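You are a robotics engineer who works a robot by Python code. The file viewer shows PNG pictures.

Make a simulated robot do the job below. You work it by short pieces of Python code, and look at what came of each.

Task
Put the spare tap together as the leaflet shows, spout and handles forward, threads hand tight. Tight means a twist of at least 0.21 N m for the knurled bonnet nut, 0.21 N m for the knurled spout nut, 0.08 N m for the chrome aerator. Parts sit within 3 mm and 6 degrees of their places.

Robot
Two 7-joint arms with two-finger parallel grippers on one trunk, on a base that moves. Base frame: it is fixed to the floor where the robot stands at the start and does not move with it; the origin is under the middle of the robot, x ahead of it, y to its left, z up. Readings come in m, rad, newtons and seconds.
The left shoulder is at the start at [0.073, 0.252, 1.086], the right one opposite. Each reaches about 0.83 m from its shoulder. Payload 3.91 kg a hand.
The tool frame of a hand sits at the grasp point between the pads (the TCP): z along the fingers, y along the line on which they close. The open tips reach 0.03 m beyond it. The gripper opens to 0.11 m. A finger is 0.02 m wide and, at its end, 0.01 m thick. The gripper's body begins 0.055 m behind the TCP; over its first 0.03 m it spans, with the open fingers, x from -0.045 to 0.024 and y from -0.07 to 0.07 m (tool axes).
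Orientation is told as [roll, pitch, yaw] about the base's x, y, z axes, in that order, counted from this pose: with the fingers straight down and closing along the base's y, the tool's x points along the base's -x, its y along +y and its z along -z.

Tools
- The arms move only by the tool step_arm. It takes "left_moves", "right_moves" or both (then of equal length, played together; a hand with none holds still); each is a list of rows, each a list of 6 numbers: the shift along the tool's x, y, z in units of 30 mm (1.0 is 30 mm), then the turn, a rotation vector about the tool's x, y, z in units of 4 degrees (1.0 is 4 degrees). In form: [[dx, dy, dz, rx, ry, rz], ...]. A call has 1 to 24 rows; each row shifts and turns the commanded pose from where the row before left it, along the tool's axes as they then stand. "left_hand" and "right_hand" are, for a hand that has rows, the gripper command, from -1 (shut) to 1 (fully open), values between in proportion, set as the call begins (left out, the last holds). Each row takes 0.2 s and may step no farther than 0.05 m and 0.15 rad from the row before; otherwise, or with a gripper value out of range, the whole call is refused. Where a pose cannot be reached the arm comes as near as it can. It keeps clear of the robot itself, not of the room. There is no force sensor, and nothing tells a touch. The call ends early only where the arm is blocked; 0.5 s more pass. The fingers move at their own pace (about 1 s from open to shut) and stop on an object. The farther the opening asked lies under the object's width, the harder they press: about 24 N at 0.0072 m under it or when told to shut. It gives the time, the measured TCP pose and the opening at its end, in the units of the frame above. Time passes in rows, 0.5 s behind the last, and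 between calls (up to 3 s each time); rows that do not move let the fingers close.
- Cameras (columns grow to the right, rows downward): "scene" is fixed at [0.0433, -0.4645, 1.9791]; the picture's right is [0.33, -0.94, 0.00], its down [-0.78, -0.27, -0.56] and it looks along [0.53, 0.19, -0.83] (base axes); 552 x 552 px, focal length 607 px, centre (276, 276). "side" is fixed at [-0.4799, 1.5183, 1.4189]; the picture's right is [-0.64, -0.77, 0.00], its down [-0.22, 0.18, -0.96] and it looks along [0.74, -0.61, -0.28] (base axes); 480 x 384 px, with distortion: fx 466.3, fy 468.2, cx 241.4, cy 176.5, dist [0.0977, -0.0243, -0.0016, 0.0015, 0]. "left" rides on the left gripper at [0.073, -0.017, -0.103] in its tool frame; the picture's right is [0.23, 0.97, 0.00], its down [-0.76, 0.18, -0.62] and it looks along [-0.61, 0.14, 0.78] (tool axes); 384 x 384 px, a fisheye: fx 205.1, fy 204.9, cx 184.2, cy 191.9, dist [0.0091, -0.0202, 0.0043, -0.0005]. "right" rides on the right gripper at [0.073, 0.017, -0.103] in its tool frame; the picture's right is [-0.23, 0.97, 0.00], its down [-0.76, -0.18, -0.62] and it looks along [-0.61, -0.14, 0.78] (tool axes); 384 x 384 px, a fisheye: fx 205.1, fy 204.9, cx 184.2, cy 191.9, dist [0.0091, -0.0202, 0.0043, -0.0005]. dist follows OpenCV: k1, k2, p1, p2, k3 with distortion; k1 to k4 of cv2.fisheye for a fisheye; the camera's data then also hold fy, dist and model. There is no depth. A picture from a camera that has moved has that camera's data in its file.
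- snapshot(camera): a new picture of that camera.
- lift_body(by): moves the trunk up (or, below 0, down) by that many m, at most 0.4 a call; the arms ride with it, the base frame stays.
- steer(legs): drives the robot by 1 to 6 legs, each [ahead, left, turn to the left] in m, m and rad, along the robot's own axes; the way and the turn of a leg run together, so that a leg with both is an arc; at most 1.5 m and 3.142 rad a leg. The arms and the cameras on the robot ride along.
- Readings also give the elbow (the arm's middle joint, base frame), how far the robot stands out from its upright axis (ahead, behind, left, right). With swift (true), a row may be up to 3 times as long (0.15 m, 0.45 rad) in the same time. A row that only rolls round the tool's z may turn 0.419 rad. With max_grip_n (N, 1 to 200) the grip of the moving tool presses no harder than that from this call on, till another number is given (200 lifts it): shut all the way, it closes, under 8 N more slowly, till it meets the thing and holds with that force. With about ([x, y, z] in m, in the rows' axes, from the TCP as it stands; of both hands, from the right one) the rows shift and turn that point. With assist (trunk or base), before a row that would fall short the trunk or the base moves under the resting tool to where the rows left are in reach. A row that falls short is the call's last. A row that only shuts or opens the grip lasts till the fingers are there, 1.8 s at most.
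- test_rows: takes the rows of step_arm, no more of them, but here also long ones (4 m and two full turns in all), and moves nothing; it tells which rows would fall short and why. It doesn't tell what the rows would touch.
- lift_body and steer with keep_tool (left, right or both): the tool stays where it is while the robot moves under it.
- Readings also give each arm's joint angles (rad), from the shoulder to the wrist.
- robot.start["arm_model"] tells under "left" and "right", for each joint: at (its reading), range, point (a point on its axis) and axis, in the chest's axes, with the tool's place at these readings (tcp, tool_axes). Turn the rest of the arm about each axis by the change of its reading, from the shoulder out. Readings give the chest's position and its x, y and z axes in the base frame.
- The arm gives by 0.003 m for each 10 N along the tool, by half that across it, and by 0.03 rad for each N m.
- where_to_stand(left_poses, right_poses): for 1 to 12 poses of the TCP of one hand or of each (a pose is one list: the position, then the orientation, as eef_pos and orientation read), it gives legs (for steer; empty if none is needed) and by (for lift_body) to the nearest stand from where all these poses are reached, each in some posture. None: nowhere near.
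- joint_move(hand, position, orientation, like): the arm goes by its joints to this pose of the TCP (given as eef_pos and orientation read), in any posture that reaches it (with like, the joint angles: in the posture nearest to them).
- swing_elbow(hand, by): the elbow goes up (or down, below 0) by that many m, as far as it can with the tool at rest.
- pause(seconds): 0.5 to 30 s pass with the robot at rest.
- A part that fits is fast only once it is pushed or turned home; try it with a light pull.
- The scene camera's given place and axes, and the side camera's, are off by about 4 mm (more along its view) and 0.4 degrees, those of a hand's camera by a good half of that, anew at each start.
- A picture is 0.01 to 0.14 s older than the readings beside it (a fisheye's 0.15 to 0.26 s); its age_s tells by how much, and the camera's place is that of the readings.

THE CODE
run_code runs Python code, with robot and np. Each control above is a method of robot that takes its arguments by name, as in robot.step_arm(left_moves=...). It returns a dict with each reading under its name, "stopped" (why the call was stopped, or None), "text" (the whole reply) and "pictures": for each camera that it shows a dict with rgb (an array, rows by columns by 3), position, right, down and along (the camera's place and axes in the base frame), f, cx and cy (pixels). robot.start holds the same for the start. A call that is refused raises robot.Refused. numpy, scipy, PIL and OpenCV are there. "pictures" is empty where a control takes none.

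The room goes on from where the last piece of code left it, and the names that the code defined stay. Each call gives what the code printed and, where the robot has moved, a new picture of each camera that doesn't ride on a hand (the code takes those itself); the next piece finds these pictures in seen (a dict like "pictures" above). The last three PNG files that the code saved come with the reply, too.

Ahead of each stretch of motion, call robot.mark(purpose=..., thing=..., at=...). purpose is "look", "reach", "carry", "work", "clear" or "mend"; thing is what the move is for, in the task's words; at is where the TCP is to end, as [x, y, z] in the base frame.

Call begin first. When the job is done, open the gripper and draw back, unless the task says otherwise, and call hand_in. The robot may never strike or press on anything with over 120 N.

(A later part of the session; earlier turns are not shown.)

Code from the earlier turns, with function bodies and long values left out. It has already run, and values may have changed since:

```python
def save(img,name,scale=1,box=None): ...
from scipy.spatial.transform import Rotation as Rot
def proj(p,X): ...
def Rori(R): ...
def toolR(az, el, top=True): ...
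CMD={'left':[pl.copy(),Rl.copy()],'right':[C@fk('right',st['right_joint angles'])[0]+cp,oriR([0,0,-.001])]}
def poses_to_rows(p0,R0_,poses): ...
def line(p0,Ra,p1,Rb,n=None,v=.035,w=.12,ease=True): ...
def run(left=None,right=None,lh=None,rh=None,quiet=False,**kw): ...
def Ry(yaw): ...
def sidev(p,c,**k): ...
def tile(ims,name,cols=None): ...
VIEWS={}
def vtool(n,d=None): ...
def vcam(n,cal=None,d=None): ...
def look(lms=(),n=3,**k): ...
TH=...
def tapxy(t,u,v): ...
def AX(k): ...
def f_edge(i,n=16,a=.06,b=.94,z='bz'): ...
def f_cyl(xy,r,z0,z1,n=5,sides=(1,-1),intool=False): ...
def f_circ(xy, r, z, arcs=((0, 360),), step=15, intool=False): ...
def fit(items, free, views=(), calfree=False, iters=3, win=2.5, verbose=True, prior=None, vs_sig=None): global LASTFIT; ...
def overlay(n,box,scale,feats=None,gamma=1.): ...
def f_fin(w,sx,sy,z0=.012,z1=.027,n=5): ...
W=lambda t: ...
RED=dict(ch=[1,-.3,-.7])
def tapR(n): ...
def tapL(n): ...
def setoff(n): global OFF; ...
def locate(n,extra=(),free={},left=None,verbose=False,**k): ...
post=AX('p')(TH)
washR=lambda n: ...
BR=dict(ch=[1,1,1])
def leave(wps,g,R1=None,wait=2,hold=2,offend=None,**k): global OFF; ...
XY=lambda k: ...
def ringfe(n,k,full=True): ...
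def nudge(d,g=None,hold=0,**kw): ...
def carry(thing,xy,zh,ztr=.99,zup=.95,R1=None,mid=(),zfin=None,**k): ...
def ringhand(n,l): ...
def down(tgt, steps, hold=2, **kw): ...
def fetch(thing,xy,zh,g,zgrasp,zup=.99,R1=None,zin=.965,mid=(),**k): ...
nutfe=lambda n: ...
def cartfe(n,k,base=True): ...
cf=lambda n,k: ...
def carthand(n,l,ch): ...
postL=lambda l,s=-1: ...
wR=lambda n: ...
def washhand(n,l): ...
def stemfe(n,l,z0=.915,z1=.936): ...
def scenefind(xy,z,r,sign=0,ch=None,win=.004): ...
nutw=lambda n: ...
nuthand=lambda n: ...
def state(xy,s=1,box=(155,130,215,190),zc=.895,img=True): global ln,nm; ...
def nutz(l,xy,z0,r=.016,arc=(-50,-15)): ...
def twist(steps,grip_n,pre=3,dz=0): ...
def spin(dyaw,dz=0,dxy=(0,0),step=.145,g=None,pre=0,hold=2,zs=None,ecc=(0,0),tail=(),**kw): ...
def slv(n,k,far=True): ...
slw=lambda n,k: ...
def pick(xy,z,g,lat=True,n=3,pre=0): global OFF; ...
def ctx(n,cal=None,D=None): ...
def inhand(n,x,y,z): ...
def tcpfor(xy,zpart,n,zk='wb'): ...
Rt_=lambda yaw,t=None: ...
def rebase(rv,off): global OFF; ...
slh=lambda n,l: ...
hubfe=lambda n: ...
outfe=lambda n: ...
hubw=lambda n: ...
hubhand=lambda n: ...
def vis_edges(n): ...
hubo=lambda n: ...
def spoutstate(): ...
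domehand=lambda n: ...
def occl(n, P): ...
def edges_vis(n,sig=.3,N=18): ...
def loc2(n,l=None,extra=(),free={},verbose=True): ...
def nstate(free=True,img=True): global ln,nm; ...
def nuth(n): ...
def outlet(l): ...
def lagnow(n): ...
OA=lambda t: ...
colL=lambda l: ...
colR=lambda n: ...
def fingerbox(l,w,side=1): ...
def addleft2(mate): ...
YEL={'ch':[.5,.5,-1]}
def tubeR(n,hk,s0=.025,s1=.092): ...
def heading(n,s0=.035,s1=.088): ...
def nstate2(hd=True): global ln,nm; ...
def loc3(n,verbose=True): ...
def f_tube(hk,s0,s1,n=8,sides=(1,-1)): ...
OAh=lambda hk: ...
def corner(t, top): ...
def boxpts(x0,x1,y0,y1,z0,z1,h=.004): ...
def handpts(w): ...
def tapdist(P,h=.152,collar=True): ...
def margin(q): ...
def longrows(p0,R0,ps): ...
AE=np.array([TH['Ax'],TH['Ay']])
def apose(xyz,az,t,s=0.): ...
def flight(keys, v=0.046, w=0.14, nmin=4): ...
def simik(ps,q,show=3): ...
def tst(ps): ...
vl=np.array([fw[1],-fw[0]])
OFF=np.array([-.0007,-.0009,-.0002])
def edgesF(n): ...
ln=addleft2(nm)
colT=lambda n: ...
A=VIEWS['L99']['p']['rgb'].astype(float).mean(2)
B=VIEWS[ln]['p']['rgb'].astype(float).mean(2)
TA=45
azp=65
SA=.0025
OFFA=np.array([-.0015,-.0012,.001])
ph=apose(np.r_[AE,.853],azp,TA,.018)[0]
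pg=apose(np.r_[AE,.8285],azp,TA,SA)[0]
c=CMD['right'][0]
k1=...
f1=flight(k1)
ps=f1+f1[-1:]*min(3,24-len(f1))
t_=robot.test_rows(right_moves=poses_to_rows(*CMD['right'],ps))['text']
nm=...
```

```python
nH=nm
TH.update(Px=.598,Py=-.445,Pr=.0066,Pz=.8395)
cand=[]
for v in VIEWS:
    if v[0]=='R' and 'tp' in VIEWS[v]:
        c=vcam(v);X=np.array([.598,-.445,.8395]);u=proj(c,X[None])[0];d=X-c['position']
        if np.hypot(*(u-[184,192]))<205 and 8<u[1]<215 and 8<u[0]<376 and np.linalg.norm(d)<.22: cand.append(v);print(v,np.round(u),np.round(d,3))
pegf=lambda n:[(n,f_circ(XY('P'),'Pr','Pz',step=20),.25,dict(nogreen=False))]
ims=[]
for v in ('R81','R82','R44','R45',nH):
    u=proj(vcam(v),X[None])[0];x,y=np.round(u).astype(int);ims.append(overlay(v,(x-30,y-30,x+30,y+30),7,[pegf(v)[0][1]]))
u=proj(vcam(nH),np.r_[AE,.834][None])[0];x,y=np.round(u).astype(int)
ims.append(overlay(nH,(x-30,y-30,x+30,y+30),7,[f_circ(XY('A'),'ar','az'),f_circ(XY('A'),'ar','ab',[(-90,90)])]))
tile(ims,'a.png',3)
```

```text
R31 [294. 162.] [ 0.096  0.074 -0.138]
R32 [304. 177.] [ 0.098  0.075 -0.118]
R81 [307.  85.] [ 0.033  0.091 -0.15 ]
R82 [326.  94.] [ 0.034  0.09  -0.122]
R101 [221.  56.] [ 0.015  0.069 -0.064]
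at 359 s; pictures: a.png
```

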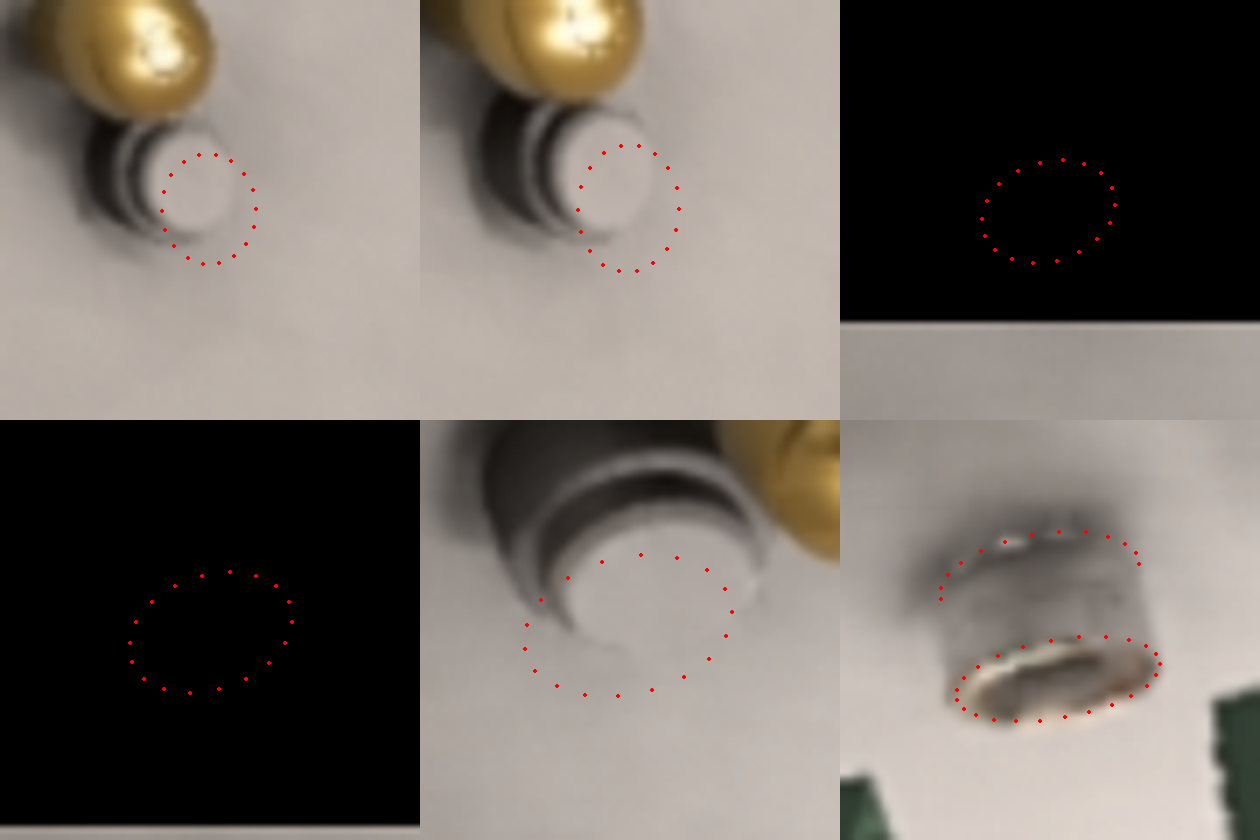

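```python
TH.update(Px=.5945,Py=-.4462,Pr=.0062,Pz=.8395)
NG_=dict(nogreen=False)
pegf=lambda n:[(n,f_circ(XY('P'),'Pr','Pz',[(-80,80)],step=16),.2,dict(nogreen=False,ch=[1,1,1]))]
aerf=lambda n:[(n,f_circ(XY('A'),'ar','az',[(100,260)]),.25,NG_),(n,f_cyl(XY('A'),'ar',.833,.839,n=4),.35,NG_)]
aertop=lambda v:[(v,f_circ(XY('A'),'ar','az',[(110,250)]),.3,NG_)]
its=sum([pegf(v) for v in ('R81','R82','R31','R32',nH)],[])
fit(its,dict(Px=.003,Py=.003,Pr=.001,Pz=.003),[],win=4,verbose=False)
its+=aerf(nH)+sum([aertop(v) for v in ('R81','R82','R31','R45','R5','R3')],[])
fit(its,dict(Px=.003,Py=.003,Pr=.001,Pz=.003,Ax=.001,Ay=.001,ar=.0003,az=.0005),['R81','R82','R31','R32',nH,'R45','R5','R3'])
AE=np.array([TH['Ax'],TH['Ay']]);setoff(nH);print(OFF,np.round(Rot.from_matrix(vtool(nH)[1]@CMD['right'][1].T).as_rotvec()*1000,1))
ims=[]
for v,X in (('R81',0),('R82',0),(nH,0),(nH,1)):
    X=np.r_[AE,.834] if X else np.array([TH['Px'],TH['Py'],TH['Pz']]);u=proj(vcam(v),X[None])[0];x,y=np.round(u).astype(int);ims.append(overlay(v,(x-30,y-30,x+30,y+30),7))
tile(ims,'a.png')
```

```text
R81:11/0.08 R82:11/0.09 R31:11/0.36 R32:11/0.66 R101:11/0.31 R101:11/0.31 R101:8/0.10 R81:10/0.14 R82:10/0.21 R31:5/0.18 R45:10/0.14 R5:10/0.25 R3:10/0.20
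{'Px': '594.2±0.3', 'Py': '-447.7±0.5', 'Pr': '5.6±0.1', 'Pz': '838.5±0.6', 'Ax': '662.8±0.3', 'Ay': '-383.5±0.3', 'ar': '11.9±0.1', 'az': '840.4±0.3'}
R81 [-0.2 -0.7  0.3  0.1 -0.1 -0.2]
R82 [ 0.9  0.5 -0.4 -0.5  0.3 -0.7]
R31 [-0.   0.1  0.2  0.1 -0.1  0.2]
R32 [-0.3 -0.4 -0.4 -0.1  0.   0. ]
R101 [-0.2  0.7 -0.2  0.3 -0.1  0.4]
R45 [-0.   0.6  0.   0.   0.  -0. ]
R5 [-0.1 -1.   0.7 -0.2  0.1  0.1]
R3 [ 0.2  0.6  1.   0.1 -0.  -0. ]
[-0.0007 -0.0007  0.0011] [-2.1  4.  -4.5]
at 359 s; pictures: a.png
```

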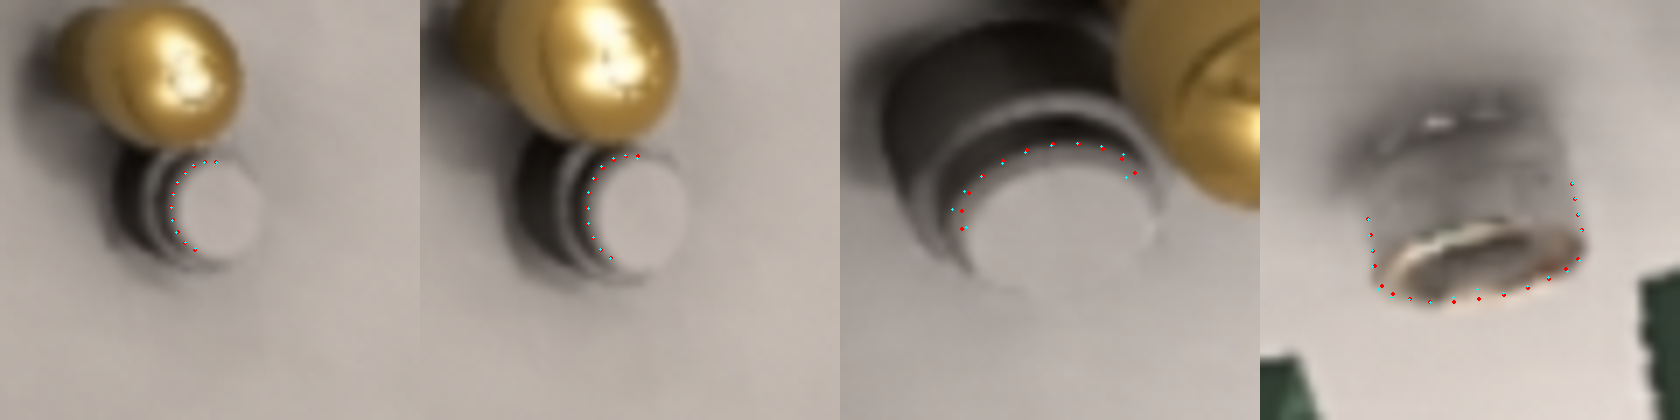

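```python
pg,RA=apose(np.r_[AE,.829],azp,TA,SA)
ps=line(*CMD['right'],pg-OFF,RA,n=4);run(right=ps+ps[-1:])
nO=look()
nudge([0,0,0],g=-1,hold=1,max_grip_n=14)
nm=look();nG=nm
tile([overlay(n,(140,110,240,200),9,[f_circ(XY('A'),'ar','az'),f_circ(XY('A'),'ar','ab',[(-90,90)])]) for n in (nO,nm)],'a.png');save(VIEWS[nm]['p']['rgb'],'b.png',3)
```

```text
right t 360.1 pos [0.655, -0.3992, 0.8569] err mm [-1.7 -2.   1.5] rot mrad [-1.  4. -5.] w 0.0333 q [ 2.3   2.29 -1.91  1.95  2.1  -1.04 -1.19] elb [0.293, -0.5472, 1.0346]
right t 361.1 pos [0.6546, -0.3994, 0.8567] err mm [-2.1 -2.2  1.3] rot mrad [-1. -1. -3.] w 0.0229 q [ 2.31  2.29 -1.91  1.95  2.1  -1.04 -1.2 ] elb [0.2916, -0.5466, 1.0377]
at 361 s; pictures: scene, side, a.png, b.png
```

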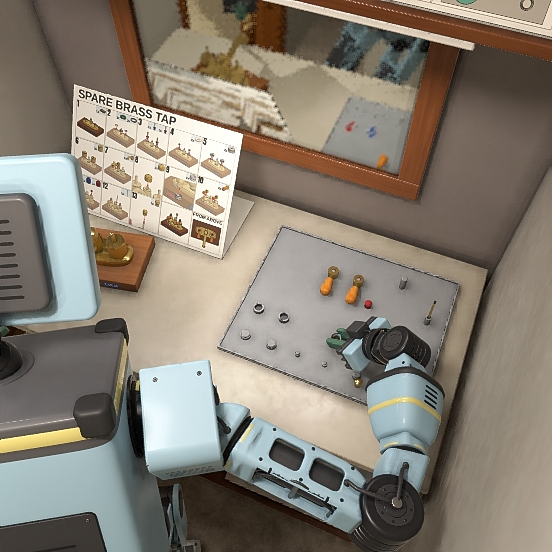

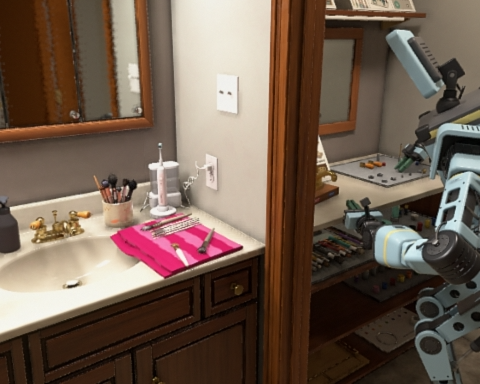

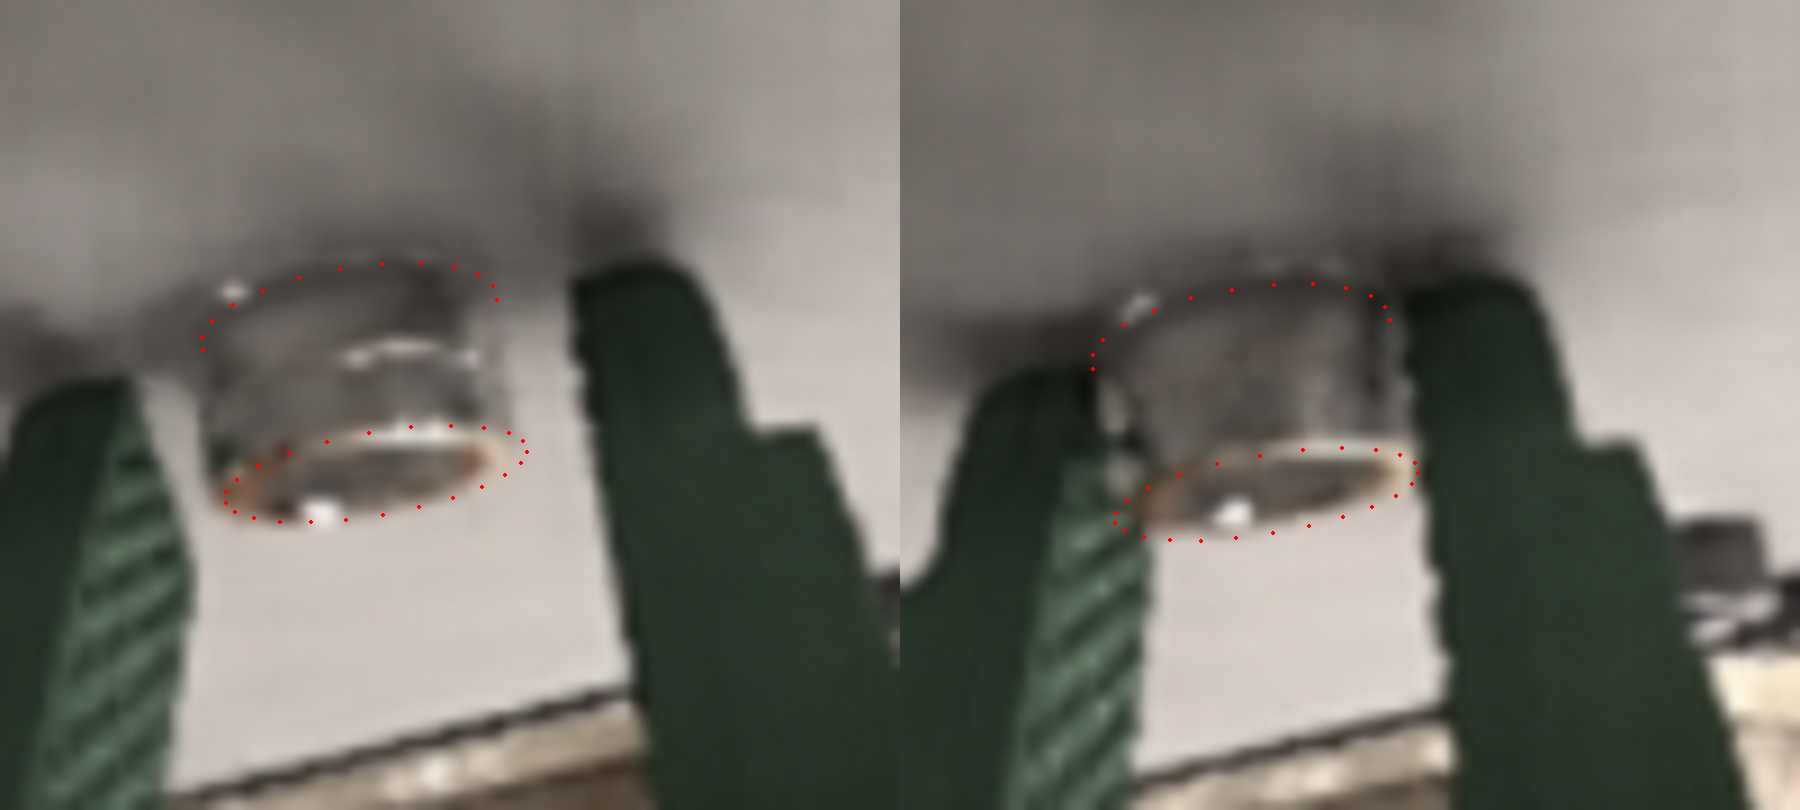

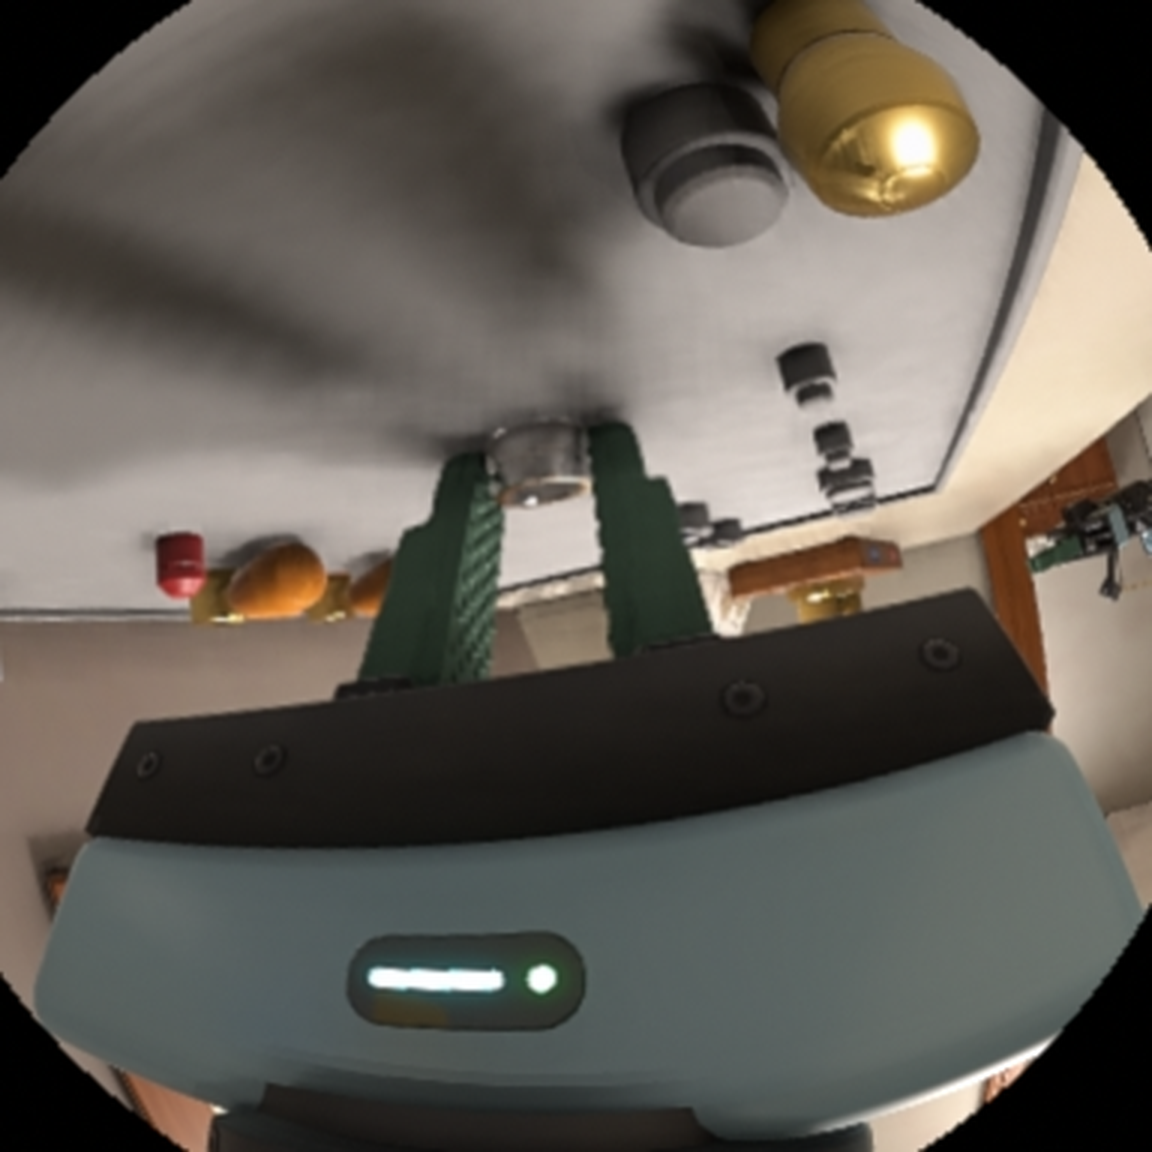

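```python
TH['Pr']=.006
pegf2=lambda n:[(n,f_circ(XY('P'),'Pr2','Pz2',[(-70,70)],step=14),.2,dict(nogreen=False,ch=[1,1,1]))]
# the peg's shoulder ring (outer edge), a sharp edge in all views
TH.update(Pr2=.0082,Pz2=.8355)
tile([overlay(n,b,8,[pegf(n)[0][1],pegf2(n)[0][1]]) for n,b in ((nH,(190,10,270,90)),(nO,(195,15,275,95)),('R82',(280,50,360,130)))],'a.png')
for n in (nH,nO,nG):
    tp,tR=vtool(n);Rp_=Ry(np.radians(azp));print(n,np.round((np.r_[AE,.8405]-tp)@Rp_*1000,1),np.round(Rot.from_matrix(tR@VIEWS[n]['p']['cmd'][1].T).as_rotvec()*1000,1))
```

```text
R101 [-31.    0.6  40.2] [-2.1  4.  -4.5]
R102 [-16.9   0.1  16. ] [-2.4  4.7 -4.2]
R103 [-16.7  -1.   14.4] [-1.2 -2.  -3.7]
at 361 s; pictures: a.png
```

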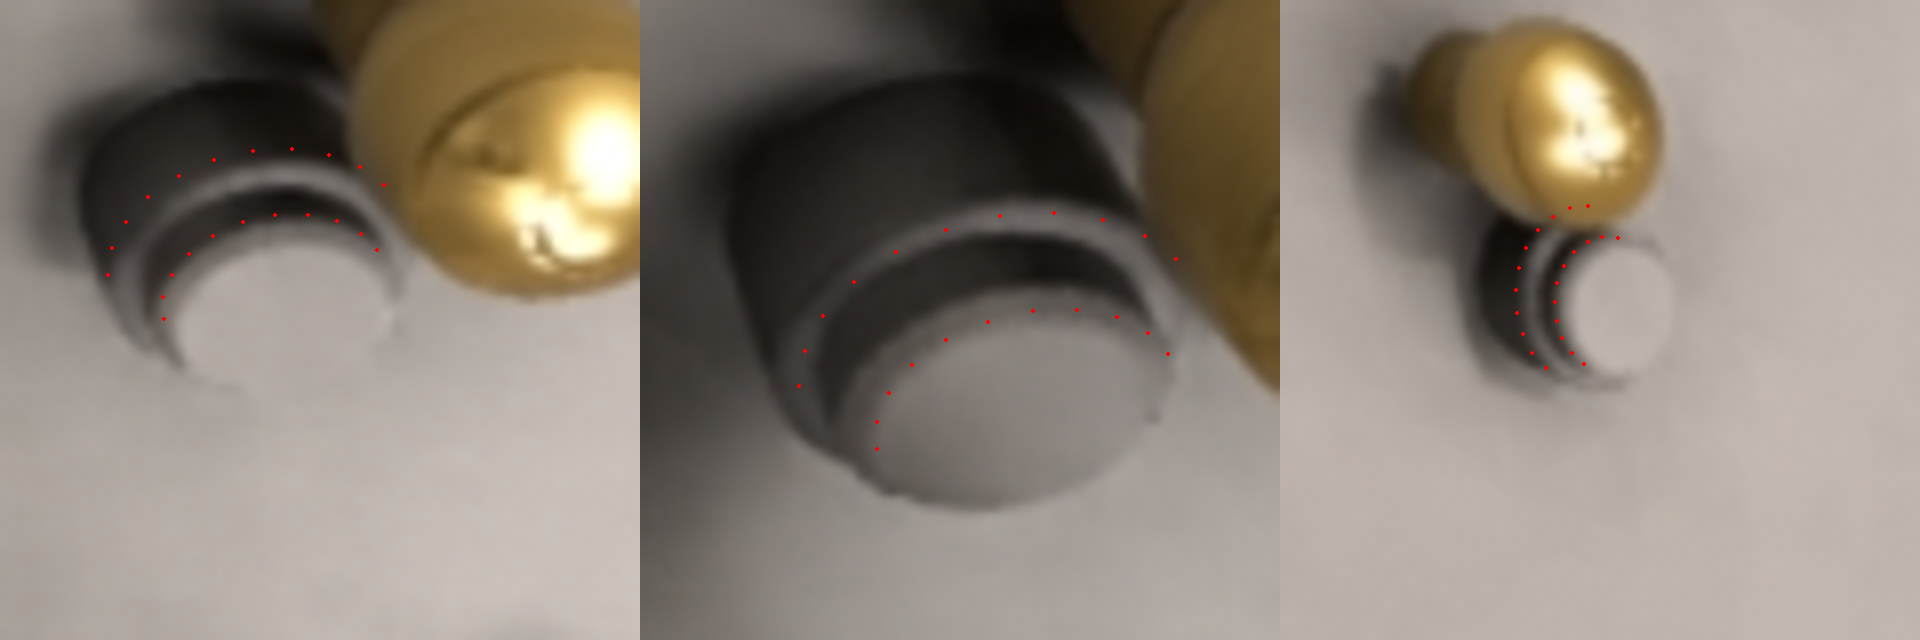

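```python
tp,tR=vtool(nO);PARTR=tR.T@Ry(np.radians(azp)-.004)
TH.update(wx=-.0167,wy=0,wt=.0155,wr=.0117,wb=.0285)
aerhand=lambda n:[(n,f_circ(W,'wr','wt',[(125,235)],intool=True,step=11),.2,NG_)]
fit(aerhand(nG),dict(wt=.002),[],win=3)
TH['wb']=TH['wt']+.013
PARTR0=RA.T@Ry(np.radians(azp));print(np.round(Rot.from_matrix(PARTR0.T@PARTR).as_rotvec()*1000,1))
def atool(xyz,az):
    # TCP pose that puts the centre of the held aerator's top at xyz
    R=toolR(az,-TA,False);return np.array(xyz)-R@PARTR0@[TH['wx'],TH['wy'],TH['wt']],R
hS=.157;OC=post-.1082*np.array([np.cos(hS),np.sin(hS)]);azi=50
OFFO=np.array([-.001,-.002,.0003])
po,RO=atool(np.r_[OC,.893],azi);c=CMD['right'][0];ua=np.array([np.cos(np.radians(azi+5)),np.sin(np.radians(azi+5)),0])
k2=[[*c,azp,TA],[c[0]+.004,c[1]+.008,c[2]+.045,azp+1,TA],[.725,-.22,.93,72,TA],[.69,-.02,.925,76,TA],[*(po-OFFO-.06*ua+[0,0,-.002]),60,TA],[*(po-OFFO),azi,TA]]
f2=flight(k2);print(len(f2));F_,B_=handpts(.023)
for p,R in f2[-8:]:
    f=tapdist(F_@R.T+p+OFFO);b=tapdist(B_@R.T+p+OFFO);print(np.round(p,3),{k:round(min(f[k],b[k])*1000) for k in f})
ps=f2+f2[-1:]*min(3,24-len(f2))
t_=robot.test_rows(right_moves=poses_to_rows(*CMD['right'],ps))['text'];print(t_[:300])
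if 'every row is in reach' in t_ and len(f2)<=22:
    robot.mark(purpose='carry',thing='aerator',at=[float(v) for v in atool(np.r_[OC,.909],azi)[0]])
    r=run(right=ps);OFF=OFFO.copy();nm=look();ln=addleft2(nm);VIEWS[ln]['mate']=nm
    save(VIEWS[nm]['p']['rgb'][::-1,::-1],'a.png',3);save(VIEWS[ln]['p']['rgb'],'b.png',6,(70,20,270,180))
```

```text
R103:11/0.34
{'wt': '15.5±0.1'}
[ 3.3 -4.2 -0.2]
20
[0.669 0.008 0.922] {'hot': 185, 'cold': 90, 'hub': 142, 'tube': 138, 'block': 65, 'table': 71}
[0.632 0.034 0.918] {'hot': 168, 'cold': 76, 'hub': 127, 'tube': 111, 'block': 46, 'table': 66}
[0.59  0.058 0.913] {'hot': 158, 'cold': 81, 'hub': 121, 'tube': 86, 'block': 40, 'table': 61}
[0.555 0.082 0.908] {'hot': 153, 'cold': 98, 'hub': 125, 'tube': 75, 'block': 60, 'table': 57}
[0.537 0.109 0.906] {'hot': 144, 'cold': 108, 'hub': 123, 'tube': 63, 'block': 71, 'table': 55}
[0.546 0.137 0.907] {'hot': 119, 'cold': 96, 'hub': 103, 'tube': 42, 'block': 60, 'table': 55}
[0.563 0.156 0.908] {'hot': 95, 'cold': 81, 'hub': 81, 'tube': 24, 'block': 44, 'table': 56}
[0.571 0.164 0.908] {'hot': 85, 'cold': 74, 'hub': 71, 'tube': 16, 'block': 38, 'table': 57}
right hand would fall short: row 16 (row 16: joint 4 at its end (1 is at the shoulder); short by 0.037 m and 0.07 rad; another posture of the arm reaches the last pose; with assist the robot looks for a place from which the rows are in reach)
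at 361 s; pictures: scene, side
```

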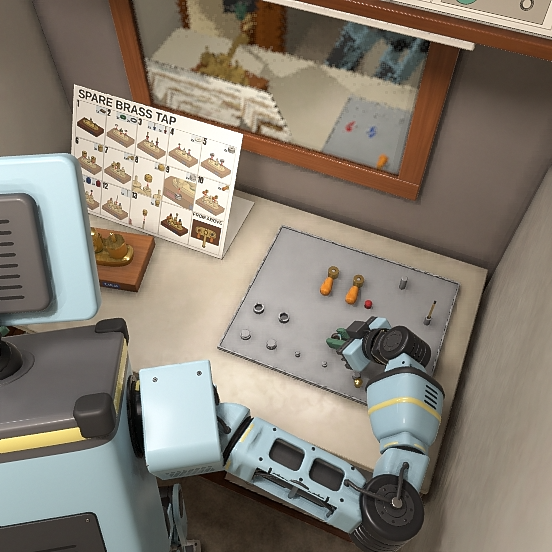

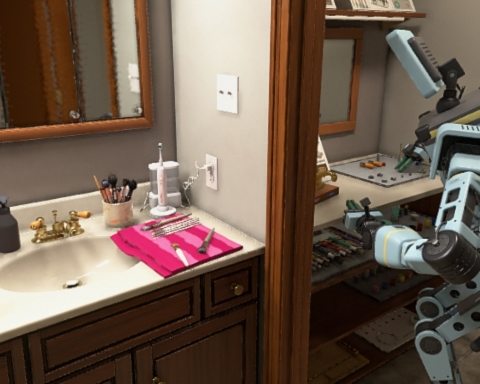

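```python
pe=po-OFFO
k2=[[*c,azp,TA],[c[0]+.004,c[1]+.008,c[2]+.045,azp+1,TA],[.725,-.22,.93,72,TA],[.69,-.03,.925,78,TA],[.615,.075,.91,72,TA],[pe[0]+.002,pe[1]-.022,pe[2]-.007,56,TA],[*pe,azi,TA]]
f2=flight(k2);print(len(f2))
for p,R in f2[-8:]:
    f=tapdist(F_@R.T+p+OFFO);b=tapdist(B_@R.T+p+OFFO);print(np.round(p,3),{k:round(min(f[k],b[k])*1000) for k in f})
ps=f2+f2[-1:]*min(3,24-len(f2))
t_=robot.test_rows(right_moves=poses_to_rows(*CMD['right'],ps))['text'];print(t_[:300])
if 'every row is in reach' in t_ and len(f2)<=22:
    robot.mark(purpose='carry',thing='aerator',at=[float(v) for v in atool(np.r_[OC,.909],azi)[0]])
    r=run(right=ps);OFF=OFFO.copy();nm=look();ln=addleft2(nm);VIEWS[ln]['mate']=nm
    save(VIEWS[nm]['p']['rgb'][::-1,::-1],'a.png',3);save(VIEWS[ln]['p']['rgb'],'b.png',6,(70,20,270,180))
```

```text
20
[ 0.675 -0.     0.922] {'hot': 193, 'cold': 96, 'hub': 150, 'tube': 147, 'block': 72, 'table': 71}
[0.65  0.031 0.917] {'hot': 166, 'cold': 71, 'hub': 124, 'tube': 114, 'block': 44, 'table': 66}
[0.625 0.062 0.912] {'hot': 143, 'cold': 54, 'hub': 102, 'tube': 85, 'block': 32, 'table': 61}
[0.603 0.091 0.907] {'hot': 122, 'cold': 50, 'hub': 85, 'tube': 58, 'block': 27, 'table': 56}
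[0.582 0.12  0.903] {'hot': 108, 'cold': 62, 'hub': 80, 'tube': 42, 'block': 31, 'table': 52}
[0.572 0.144 0.901] {'hot': 96, 'cold': 70, 'hub': 76, 'tube': 31, 'block': 34, 'table': 50}
[0.571 0.158 0.906] {'hot': 88, 'cold': 73, 'hub': 72, 'tube': 21, 'block': 37, 'table': 54}
[0.571 0.164 0.908] {'hot': 85, 'cold': 74, 'hub': 71, 'tube': 16, 'block': 38, 'table': 57}
every row is in reach
right t 365.8 pos [0.5703, 0.1633, 0.9091] err mm [-0.3 -0.7  0.9] rot mrad [-1.  1. -3.] w 0.0229 q [ 2.03  0.49 -1.64  2.3   0.66 -1.45  1.5 ] elb [0.6655, -0.189, 1.056]
at 366 s; pictures: scene, side, a.png, b.png
```

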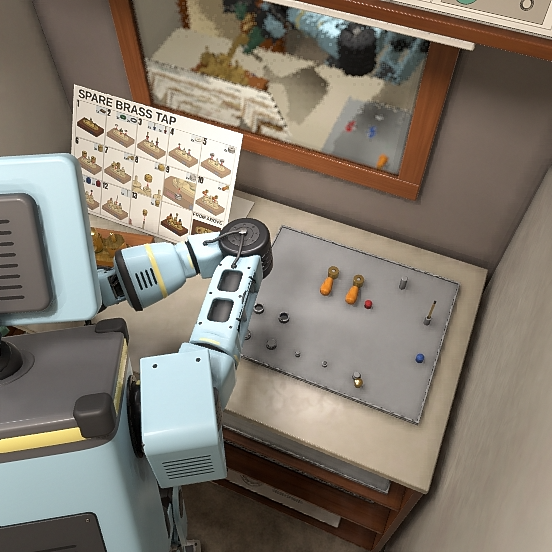

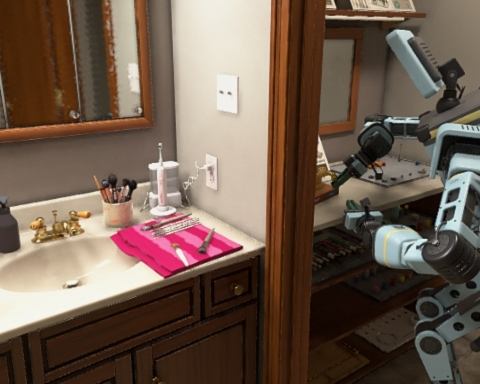

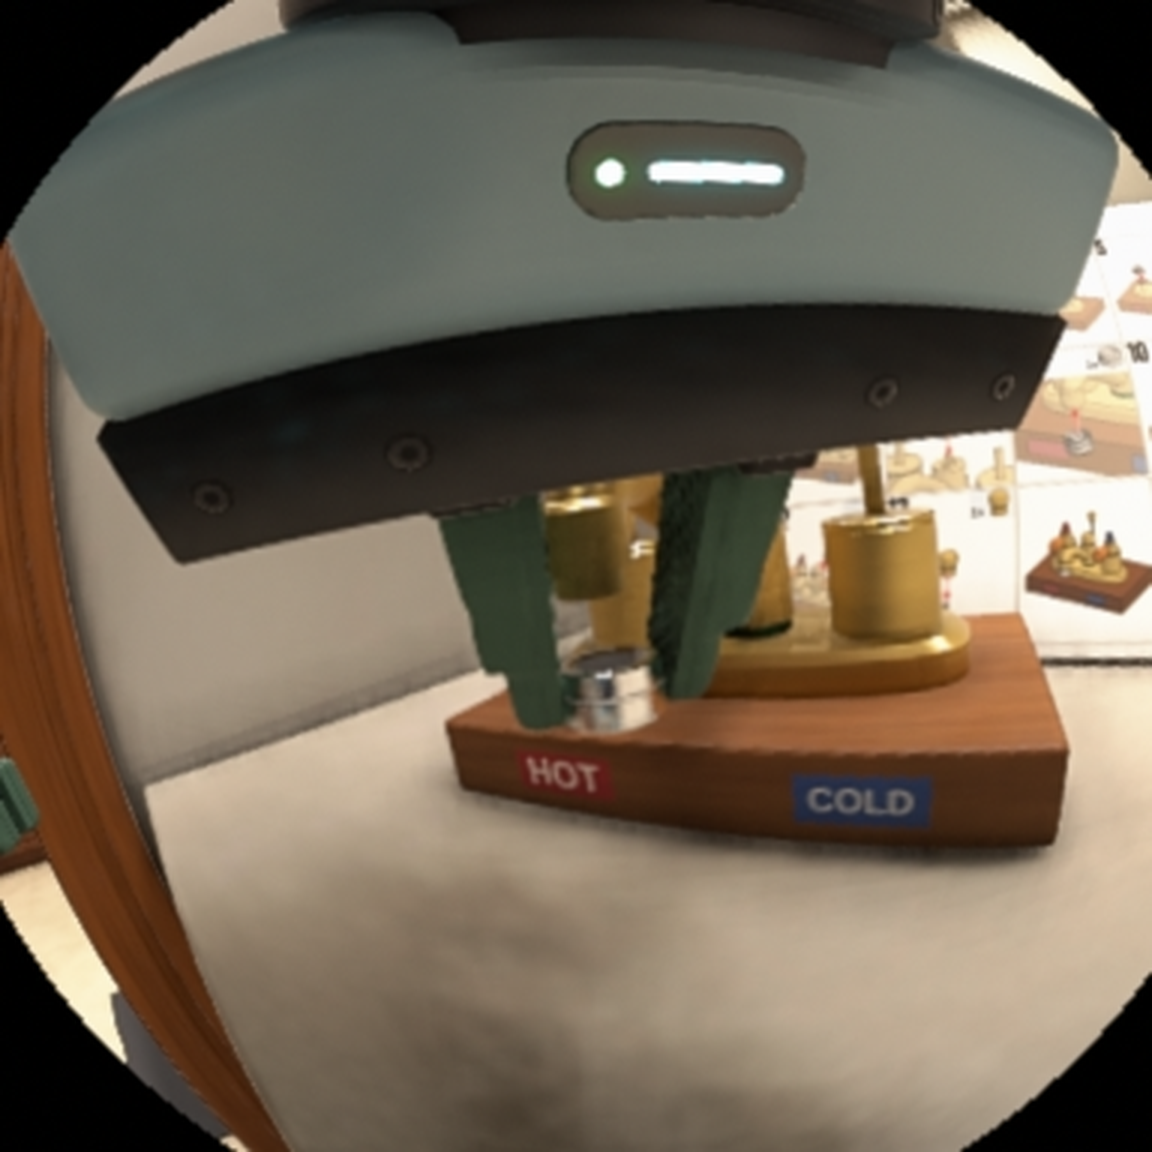

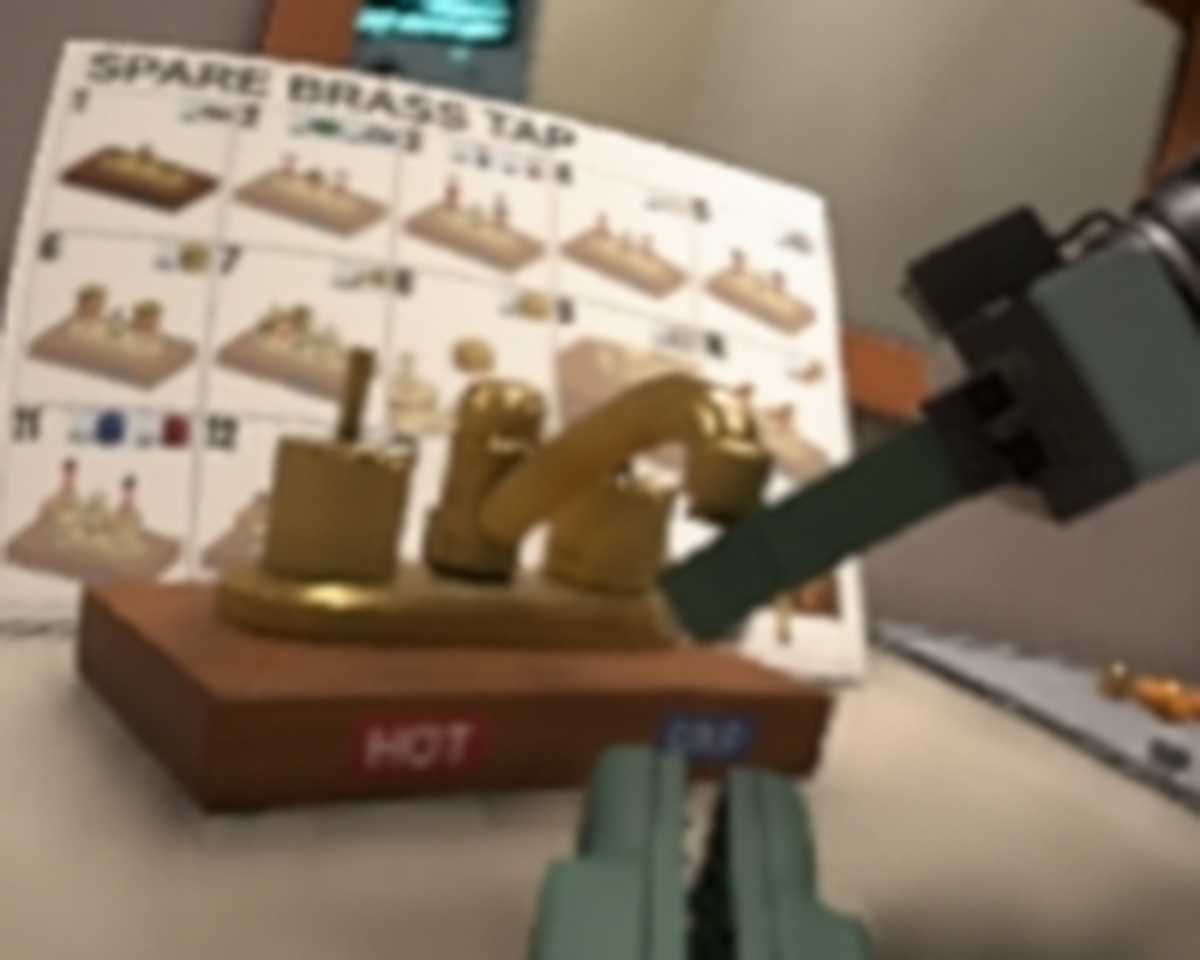

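```python
def f_vert(i,z0=.829,z1=.849,n=4):
    def f(t,cam,tool):
        q=[(-1,-1),(-1,1),(1,1),(1,-1)][i];xy=tapxy(t,q[0]*t['ba'],q[1]*t['bb']);return np.c_[np.tile(xy,(n,1)),np.linspace(z0,z1,n)],np.tile([0,0,1.],(n,1))
    return f
TH.update(ur=.0205,sr2=.0039,Ox=OC[0],Oy=OC[1],orr=.0108,nr_=.0076,nz0=.9075,oz0=.9125,tb=.8245)
def tapside(n):
    return [(n,f_edge(0,a=.03,b=.55,n=10),.35,{}),(n,f_edge(0,a=.75,b=.97,n=4),.35,{}),(n,f_edge(3,n=8,a=.05,b=.95),.3,RED),(n,f_edge(2,a=.87,b=.98,n=3),.3,RED),(n,f_vert(0),.3,RED),(n,f_vert(1),.3,RED),
      (n,f_cyl(AX('c'),'ur',.885,.906,n=5),.3,YEL),(n,f_cyl(AX('c'),'sr2',.917,.928,n=3),.3,YEL)]
def tapfar(l):
    return [(l,f_cyl(AX('h'),'ur',.878,.906,n=6),.3,{}),(l,f_cyl(AX('h'),'sr2',.917,.936,n=4),.3,{}),(l,f_vert(2),.35,{}),(l,f_vert(0),.35,{}),(l,f_edge(2,a=.03,b=.25,n=4),.35,{}),(l,f_edge(0,a=.05,b=.95,n=12),.6,BR),(l,f_edge(1,a=.1,b=.9,n=6),.6,BR)]
nipR=lambda n:[(n,f_cyl(XY('O'),'nr_',.908,.911,n=3),.25,{}),(n,f_circ(XY('O'),'nr_','nz0',[(-60,60)],step=20),.25,{})]
colLL=lambda l:[(l,f_cyl(XY('O'),'orr',.915,.925,n=5),.25,{})]
VIEWS[nm]['loose']=[.001]*3+[.002]*3;VIEWS[ln]['loose']=[.001]*3+[.003]*3
fit(tapside(nm)+tapfar(ln),{},[nm,ln],win=3)
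hand=[f_circ(W,'wr','wt',intool=True),f_circ(W,'wr','wb',[(-90,90)],intool=True)]
a=overlay(nm,(10,90,250,240),6).rotate(180);a.save('a.png');overlay(ln,(70,60,230,170),9).save('b.png')
tile([overlay(nm,(150,130,220,230),9,hand+[i[1] for i in nipR(nm)+colLL(nm)]).rotate(180),overlay(ln,(165,65,214,135),13,hand+[i[1] for i in nipR(ln)+colLL(ln)]).resize((630,900))],'c.png')
```

```text
R104:10/0.15 R104:4/0.45 R104:8/0.13 R104:3/0.41 R104:3/0.43 R104:4/0.45 R104:10/0.32 R104:6/0.64 L104:12/0.11 L104:8/0.30 L104:4/0.27 L104:4/0.40 L104:3/0.31 L104:12/0.26 L104:6/0.28
{}
R104 [-3.1 -1.   1.6  1.6  2.8  0.4]
L104 [-1.8  1.8  0.4  1.7  0.4  2.1]
at 366 s; pictures: a.png, b.png, c.png
```

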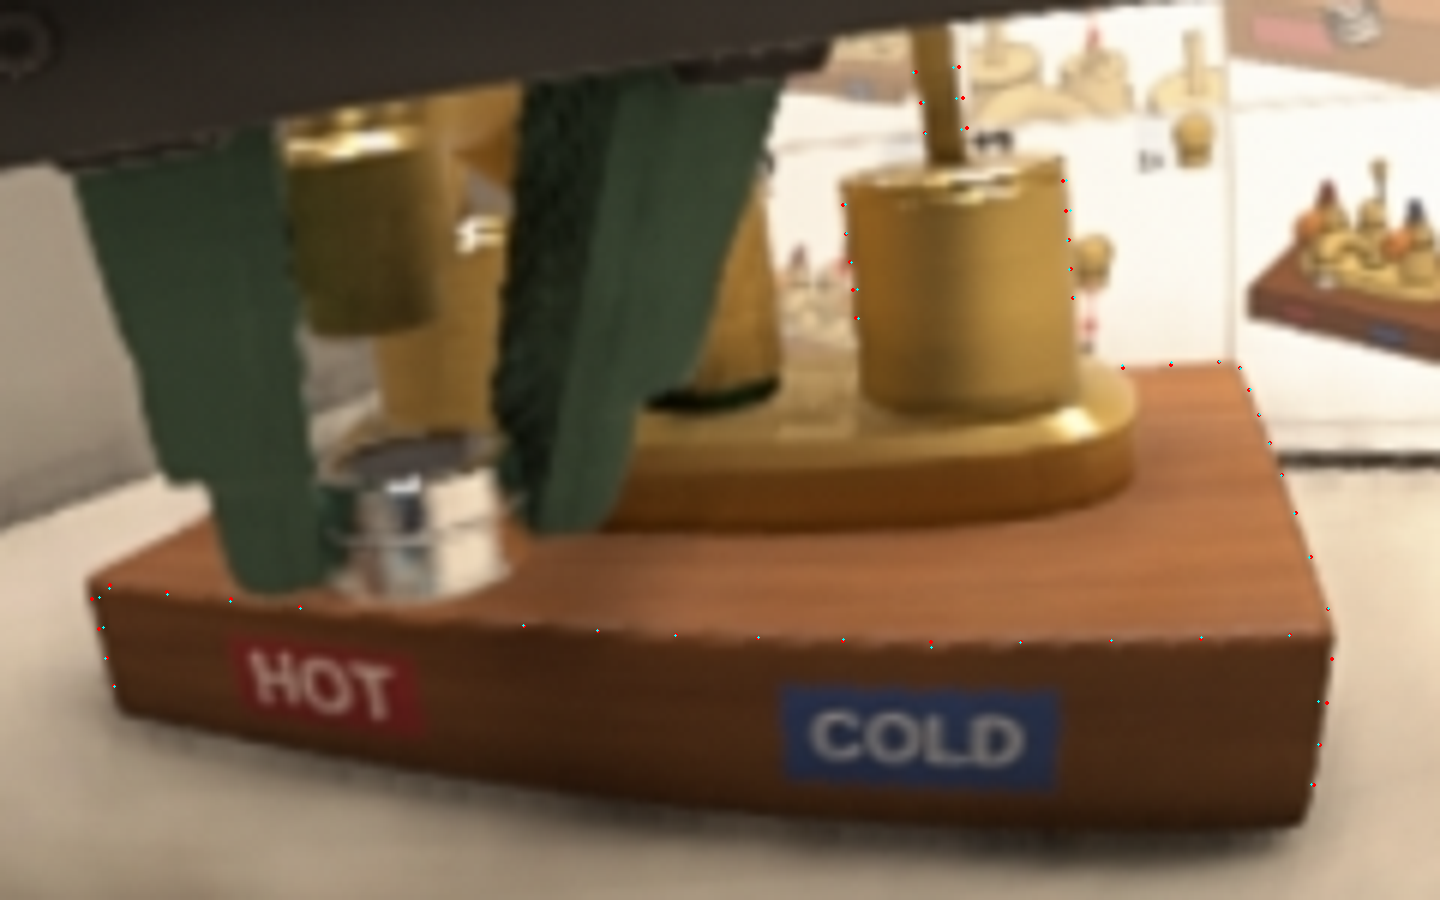

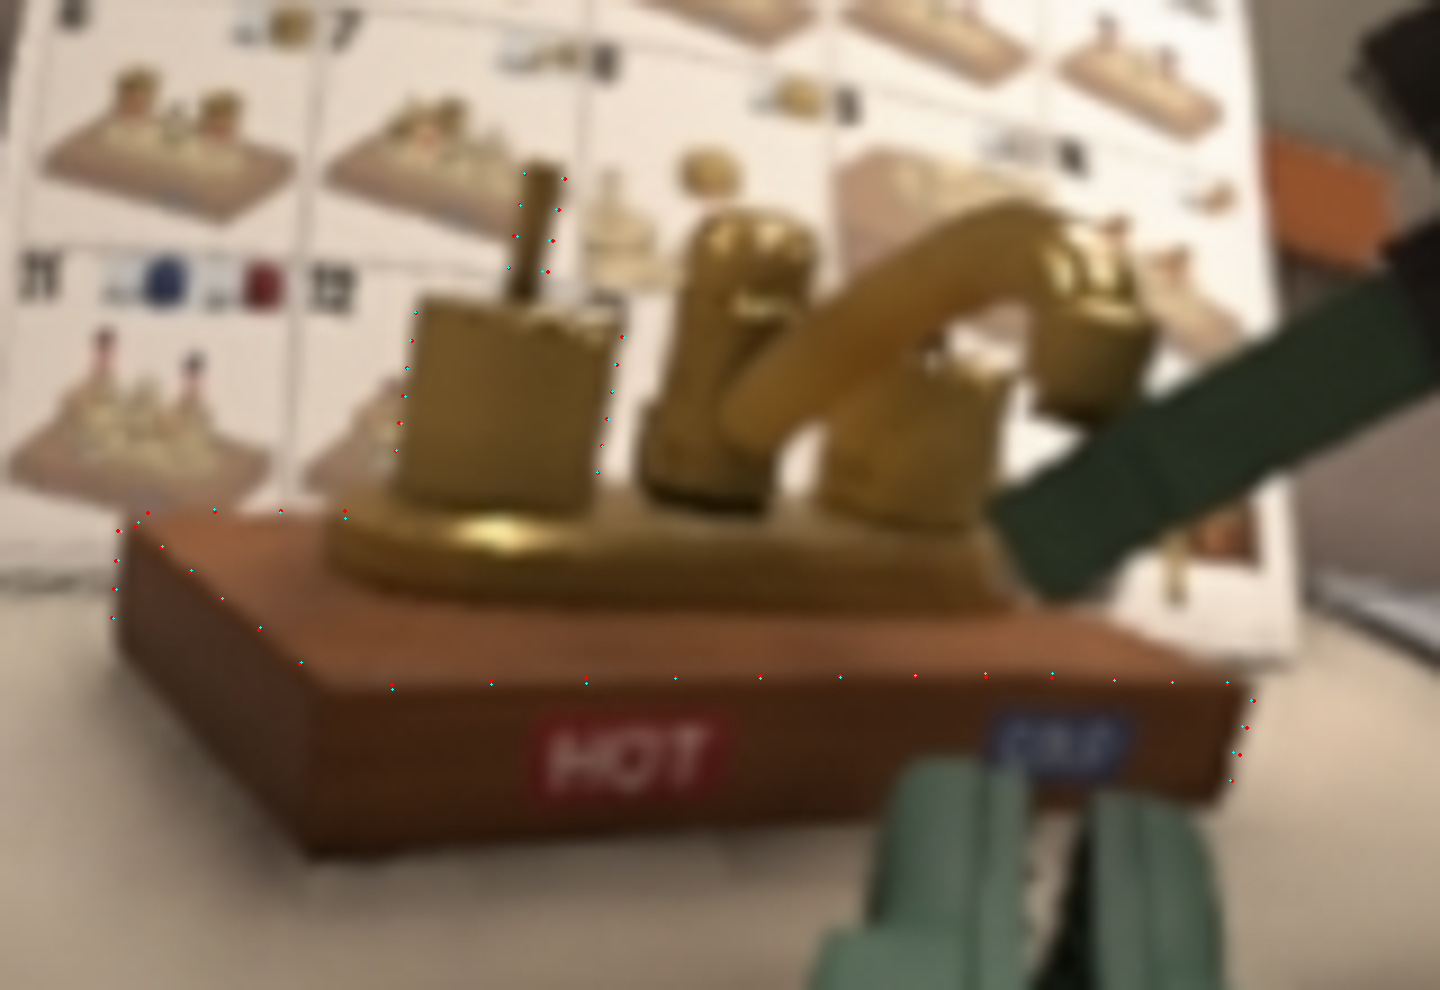

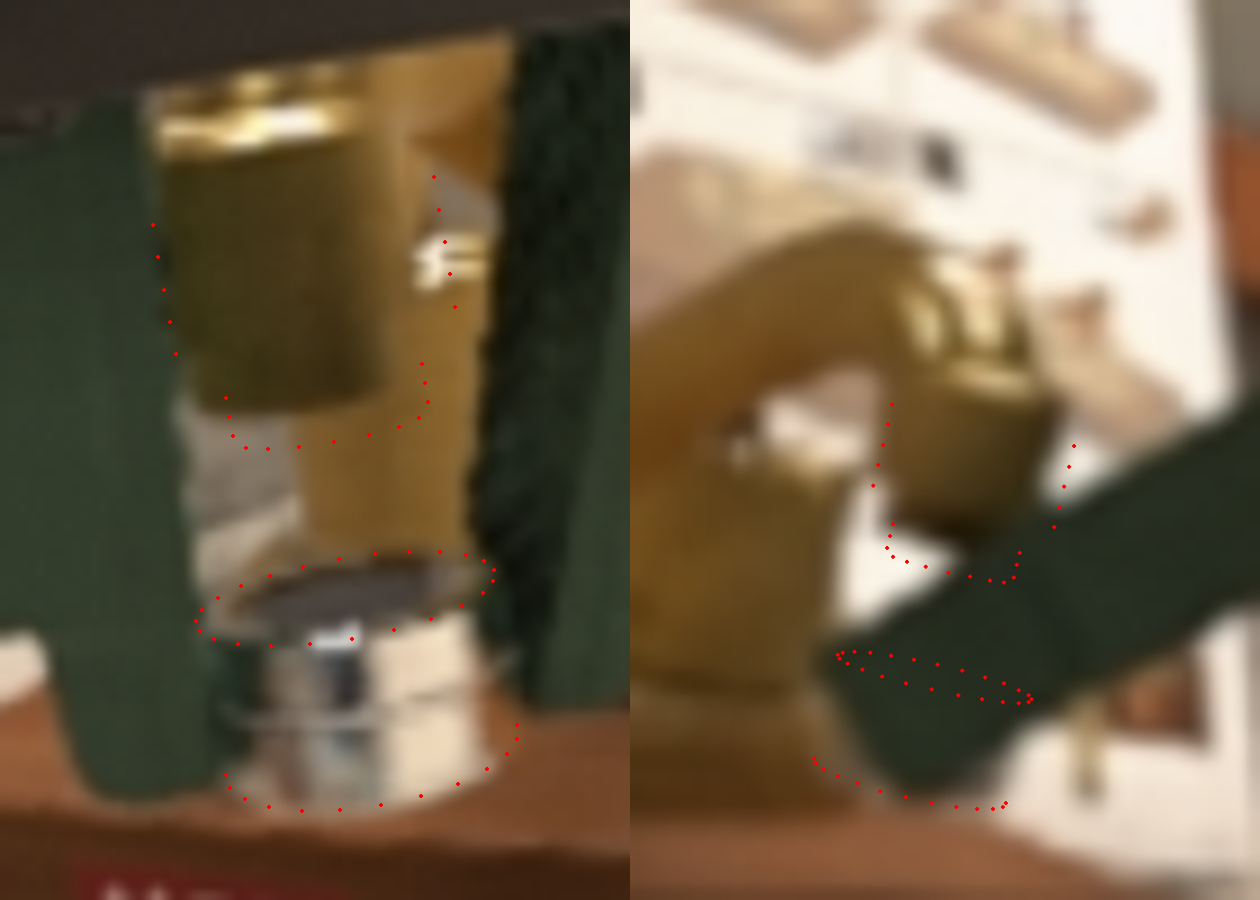

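```python
TH.update(nz0=.9105,oz0=.9155,Oy=TH['Oy']+.002)
nipR=lambda n:[(n,f_cyl(XY('O'),'nr_',lambda t:t['nz0']+.001,lambda t:t['nz0']+.003,n=2),.25,{}),(n,f_circ(XY('O'),'nr_','nz0',[(-50,50)],step=20),.25,{})]
colLL=lambda l,s=(1,-1):[(l,f_cyl(XY('O'),'orr',lambda t:t['oz0']+.002,lambda t:t['oz0']+.012,n=5,sides=s),.25,{})]
fit(nipR(nm)+colLL(ln),dict(Ox=.003,Oy=.003,nz0=.003),[],win=3)
O=np.array([TH['Ox'],TH['Oy']]);print('heading',np.arctan2(*(post-O)[::-1]),np.linalg.norm(post-O))
print('aer top',inhand(nm,TH['wx'],TH['wy'],TH['wt']),vtool(nm)[0],VIEWS[nm]['tp'])
tile([sidev(vcam(n),np.r_[O,.905],half=.03,grid=.005,gamma=.7,N=900) for n in (nm,ln)],'a.png')
```

```text
R104:2/0.20 R104:6/0.25 L104:9/0.12
{'Ox': '579.2±0.2', 'Oy': '177.7±0.1', 'nz0': '909.9±0.1'}
heading 0.12865104122181442 0.10881068730203253
aer top [0.5782 0.1745 0.8943] [0.5675 0.1617 0.9098] [0.5705 0.1627 0.9082]
at 366 s; pictures: a.png
```

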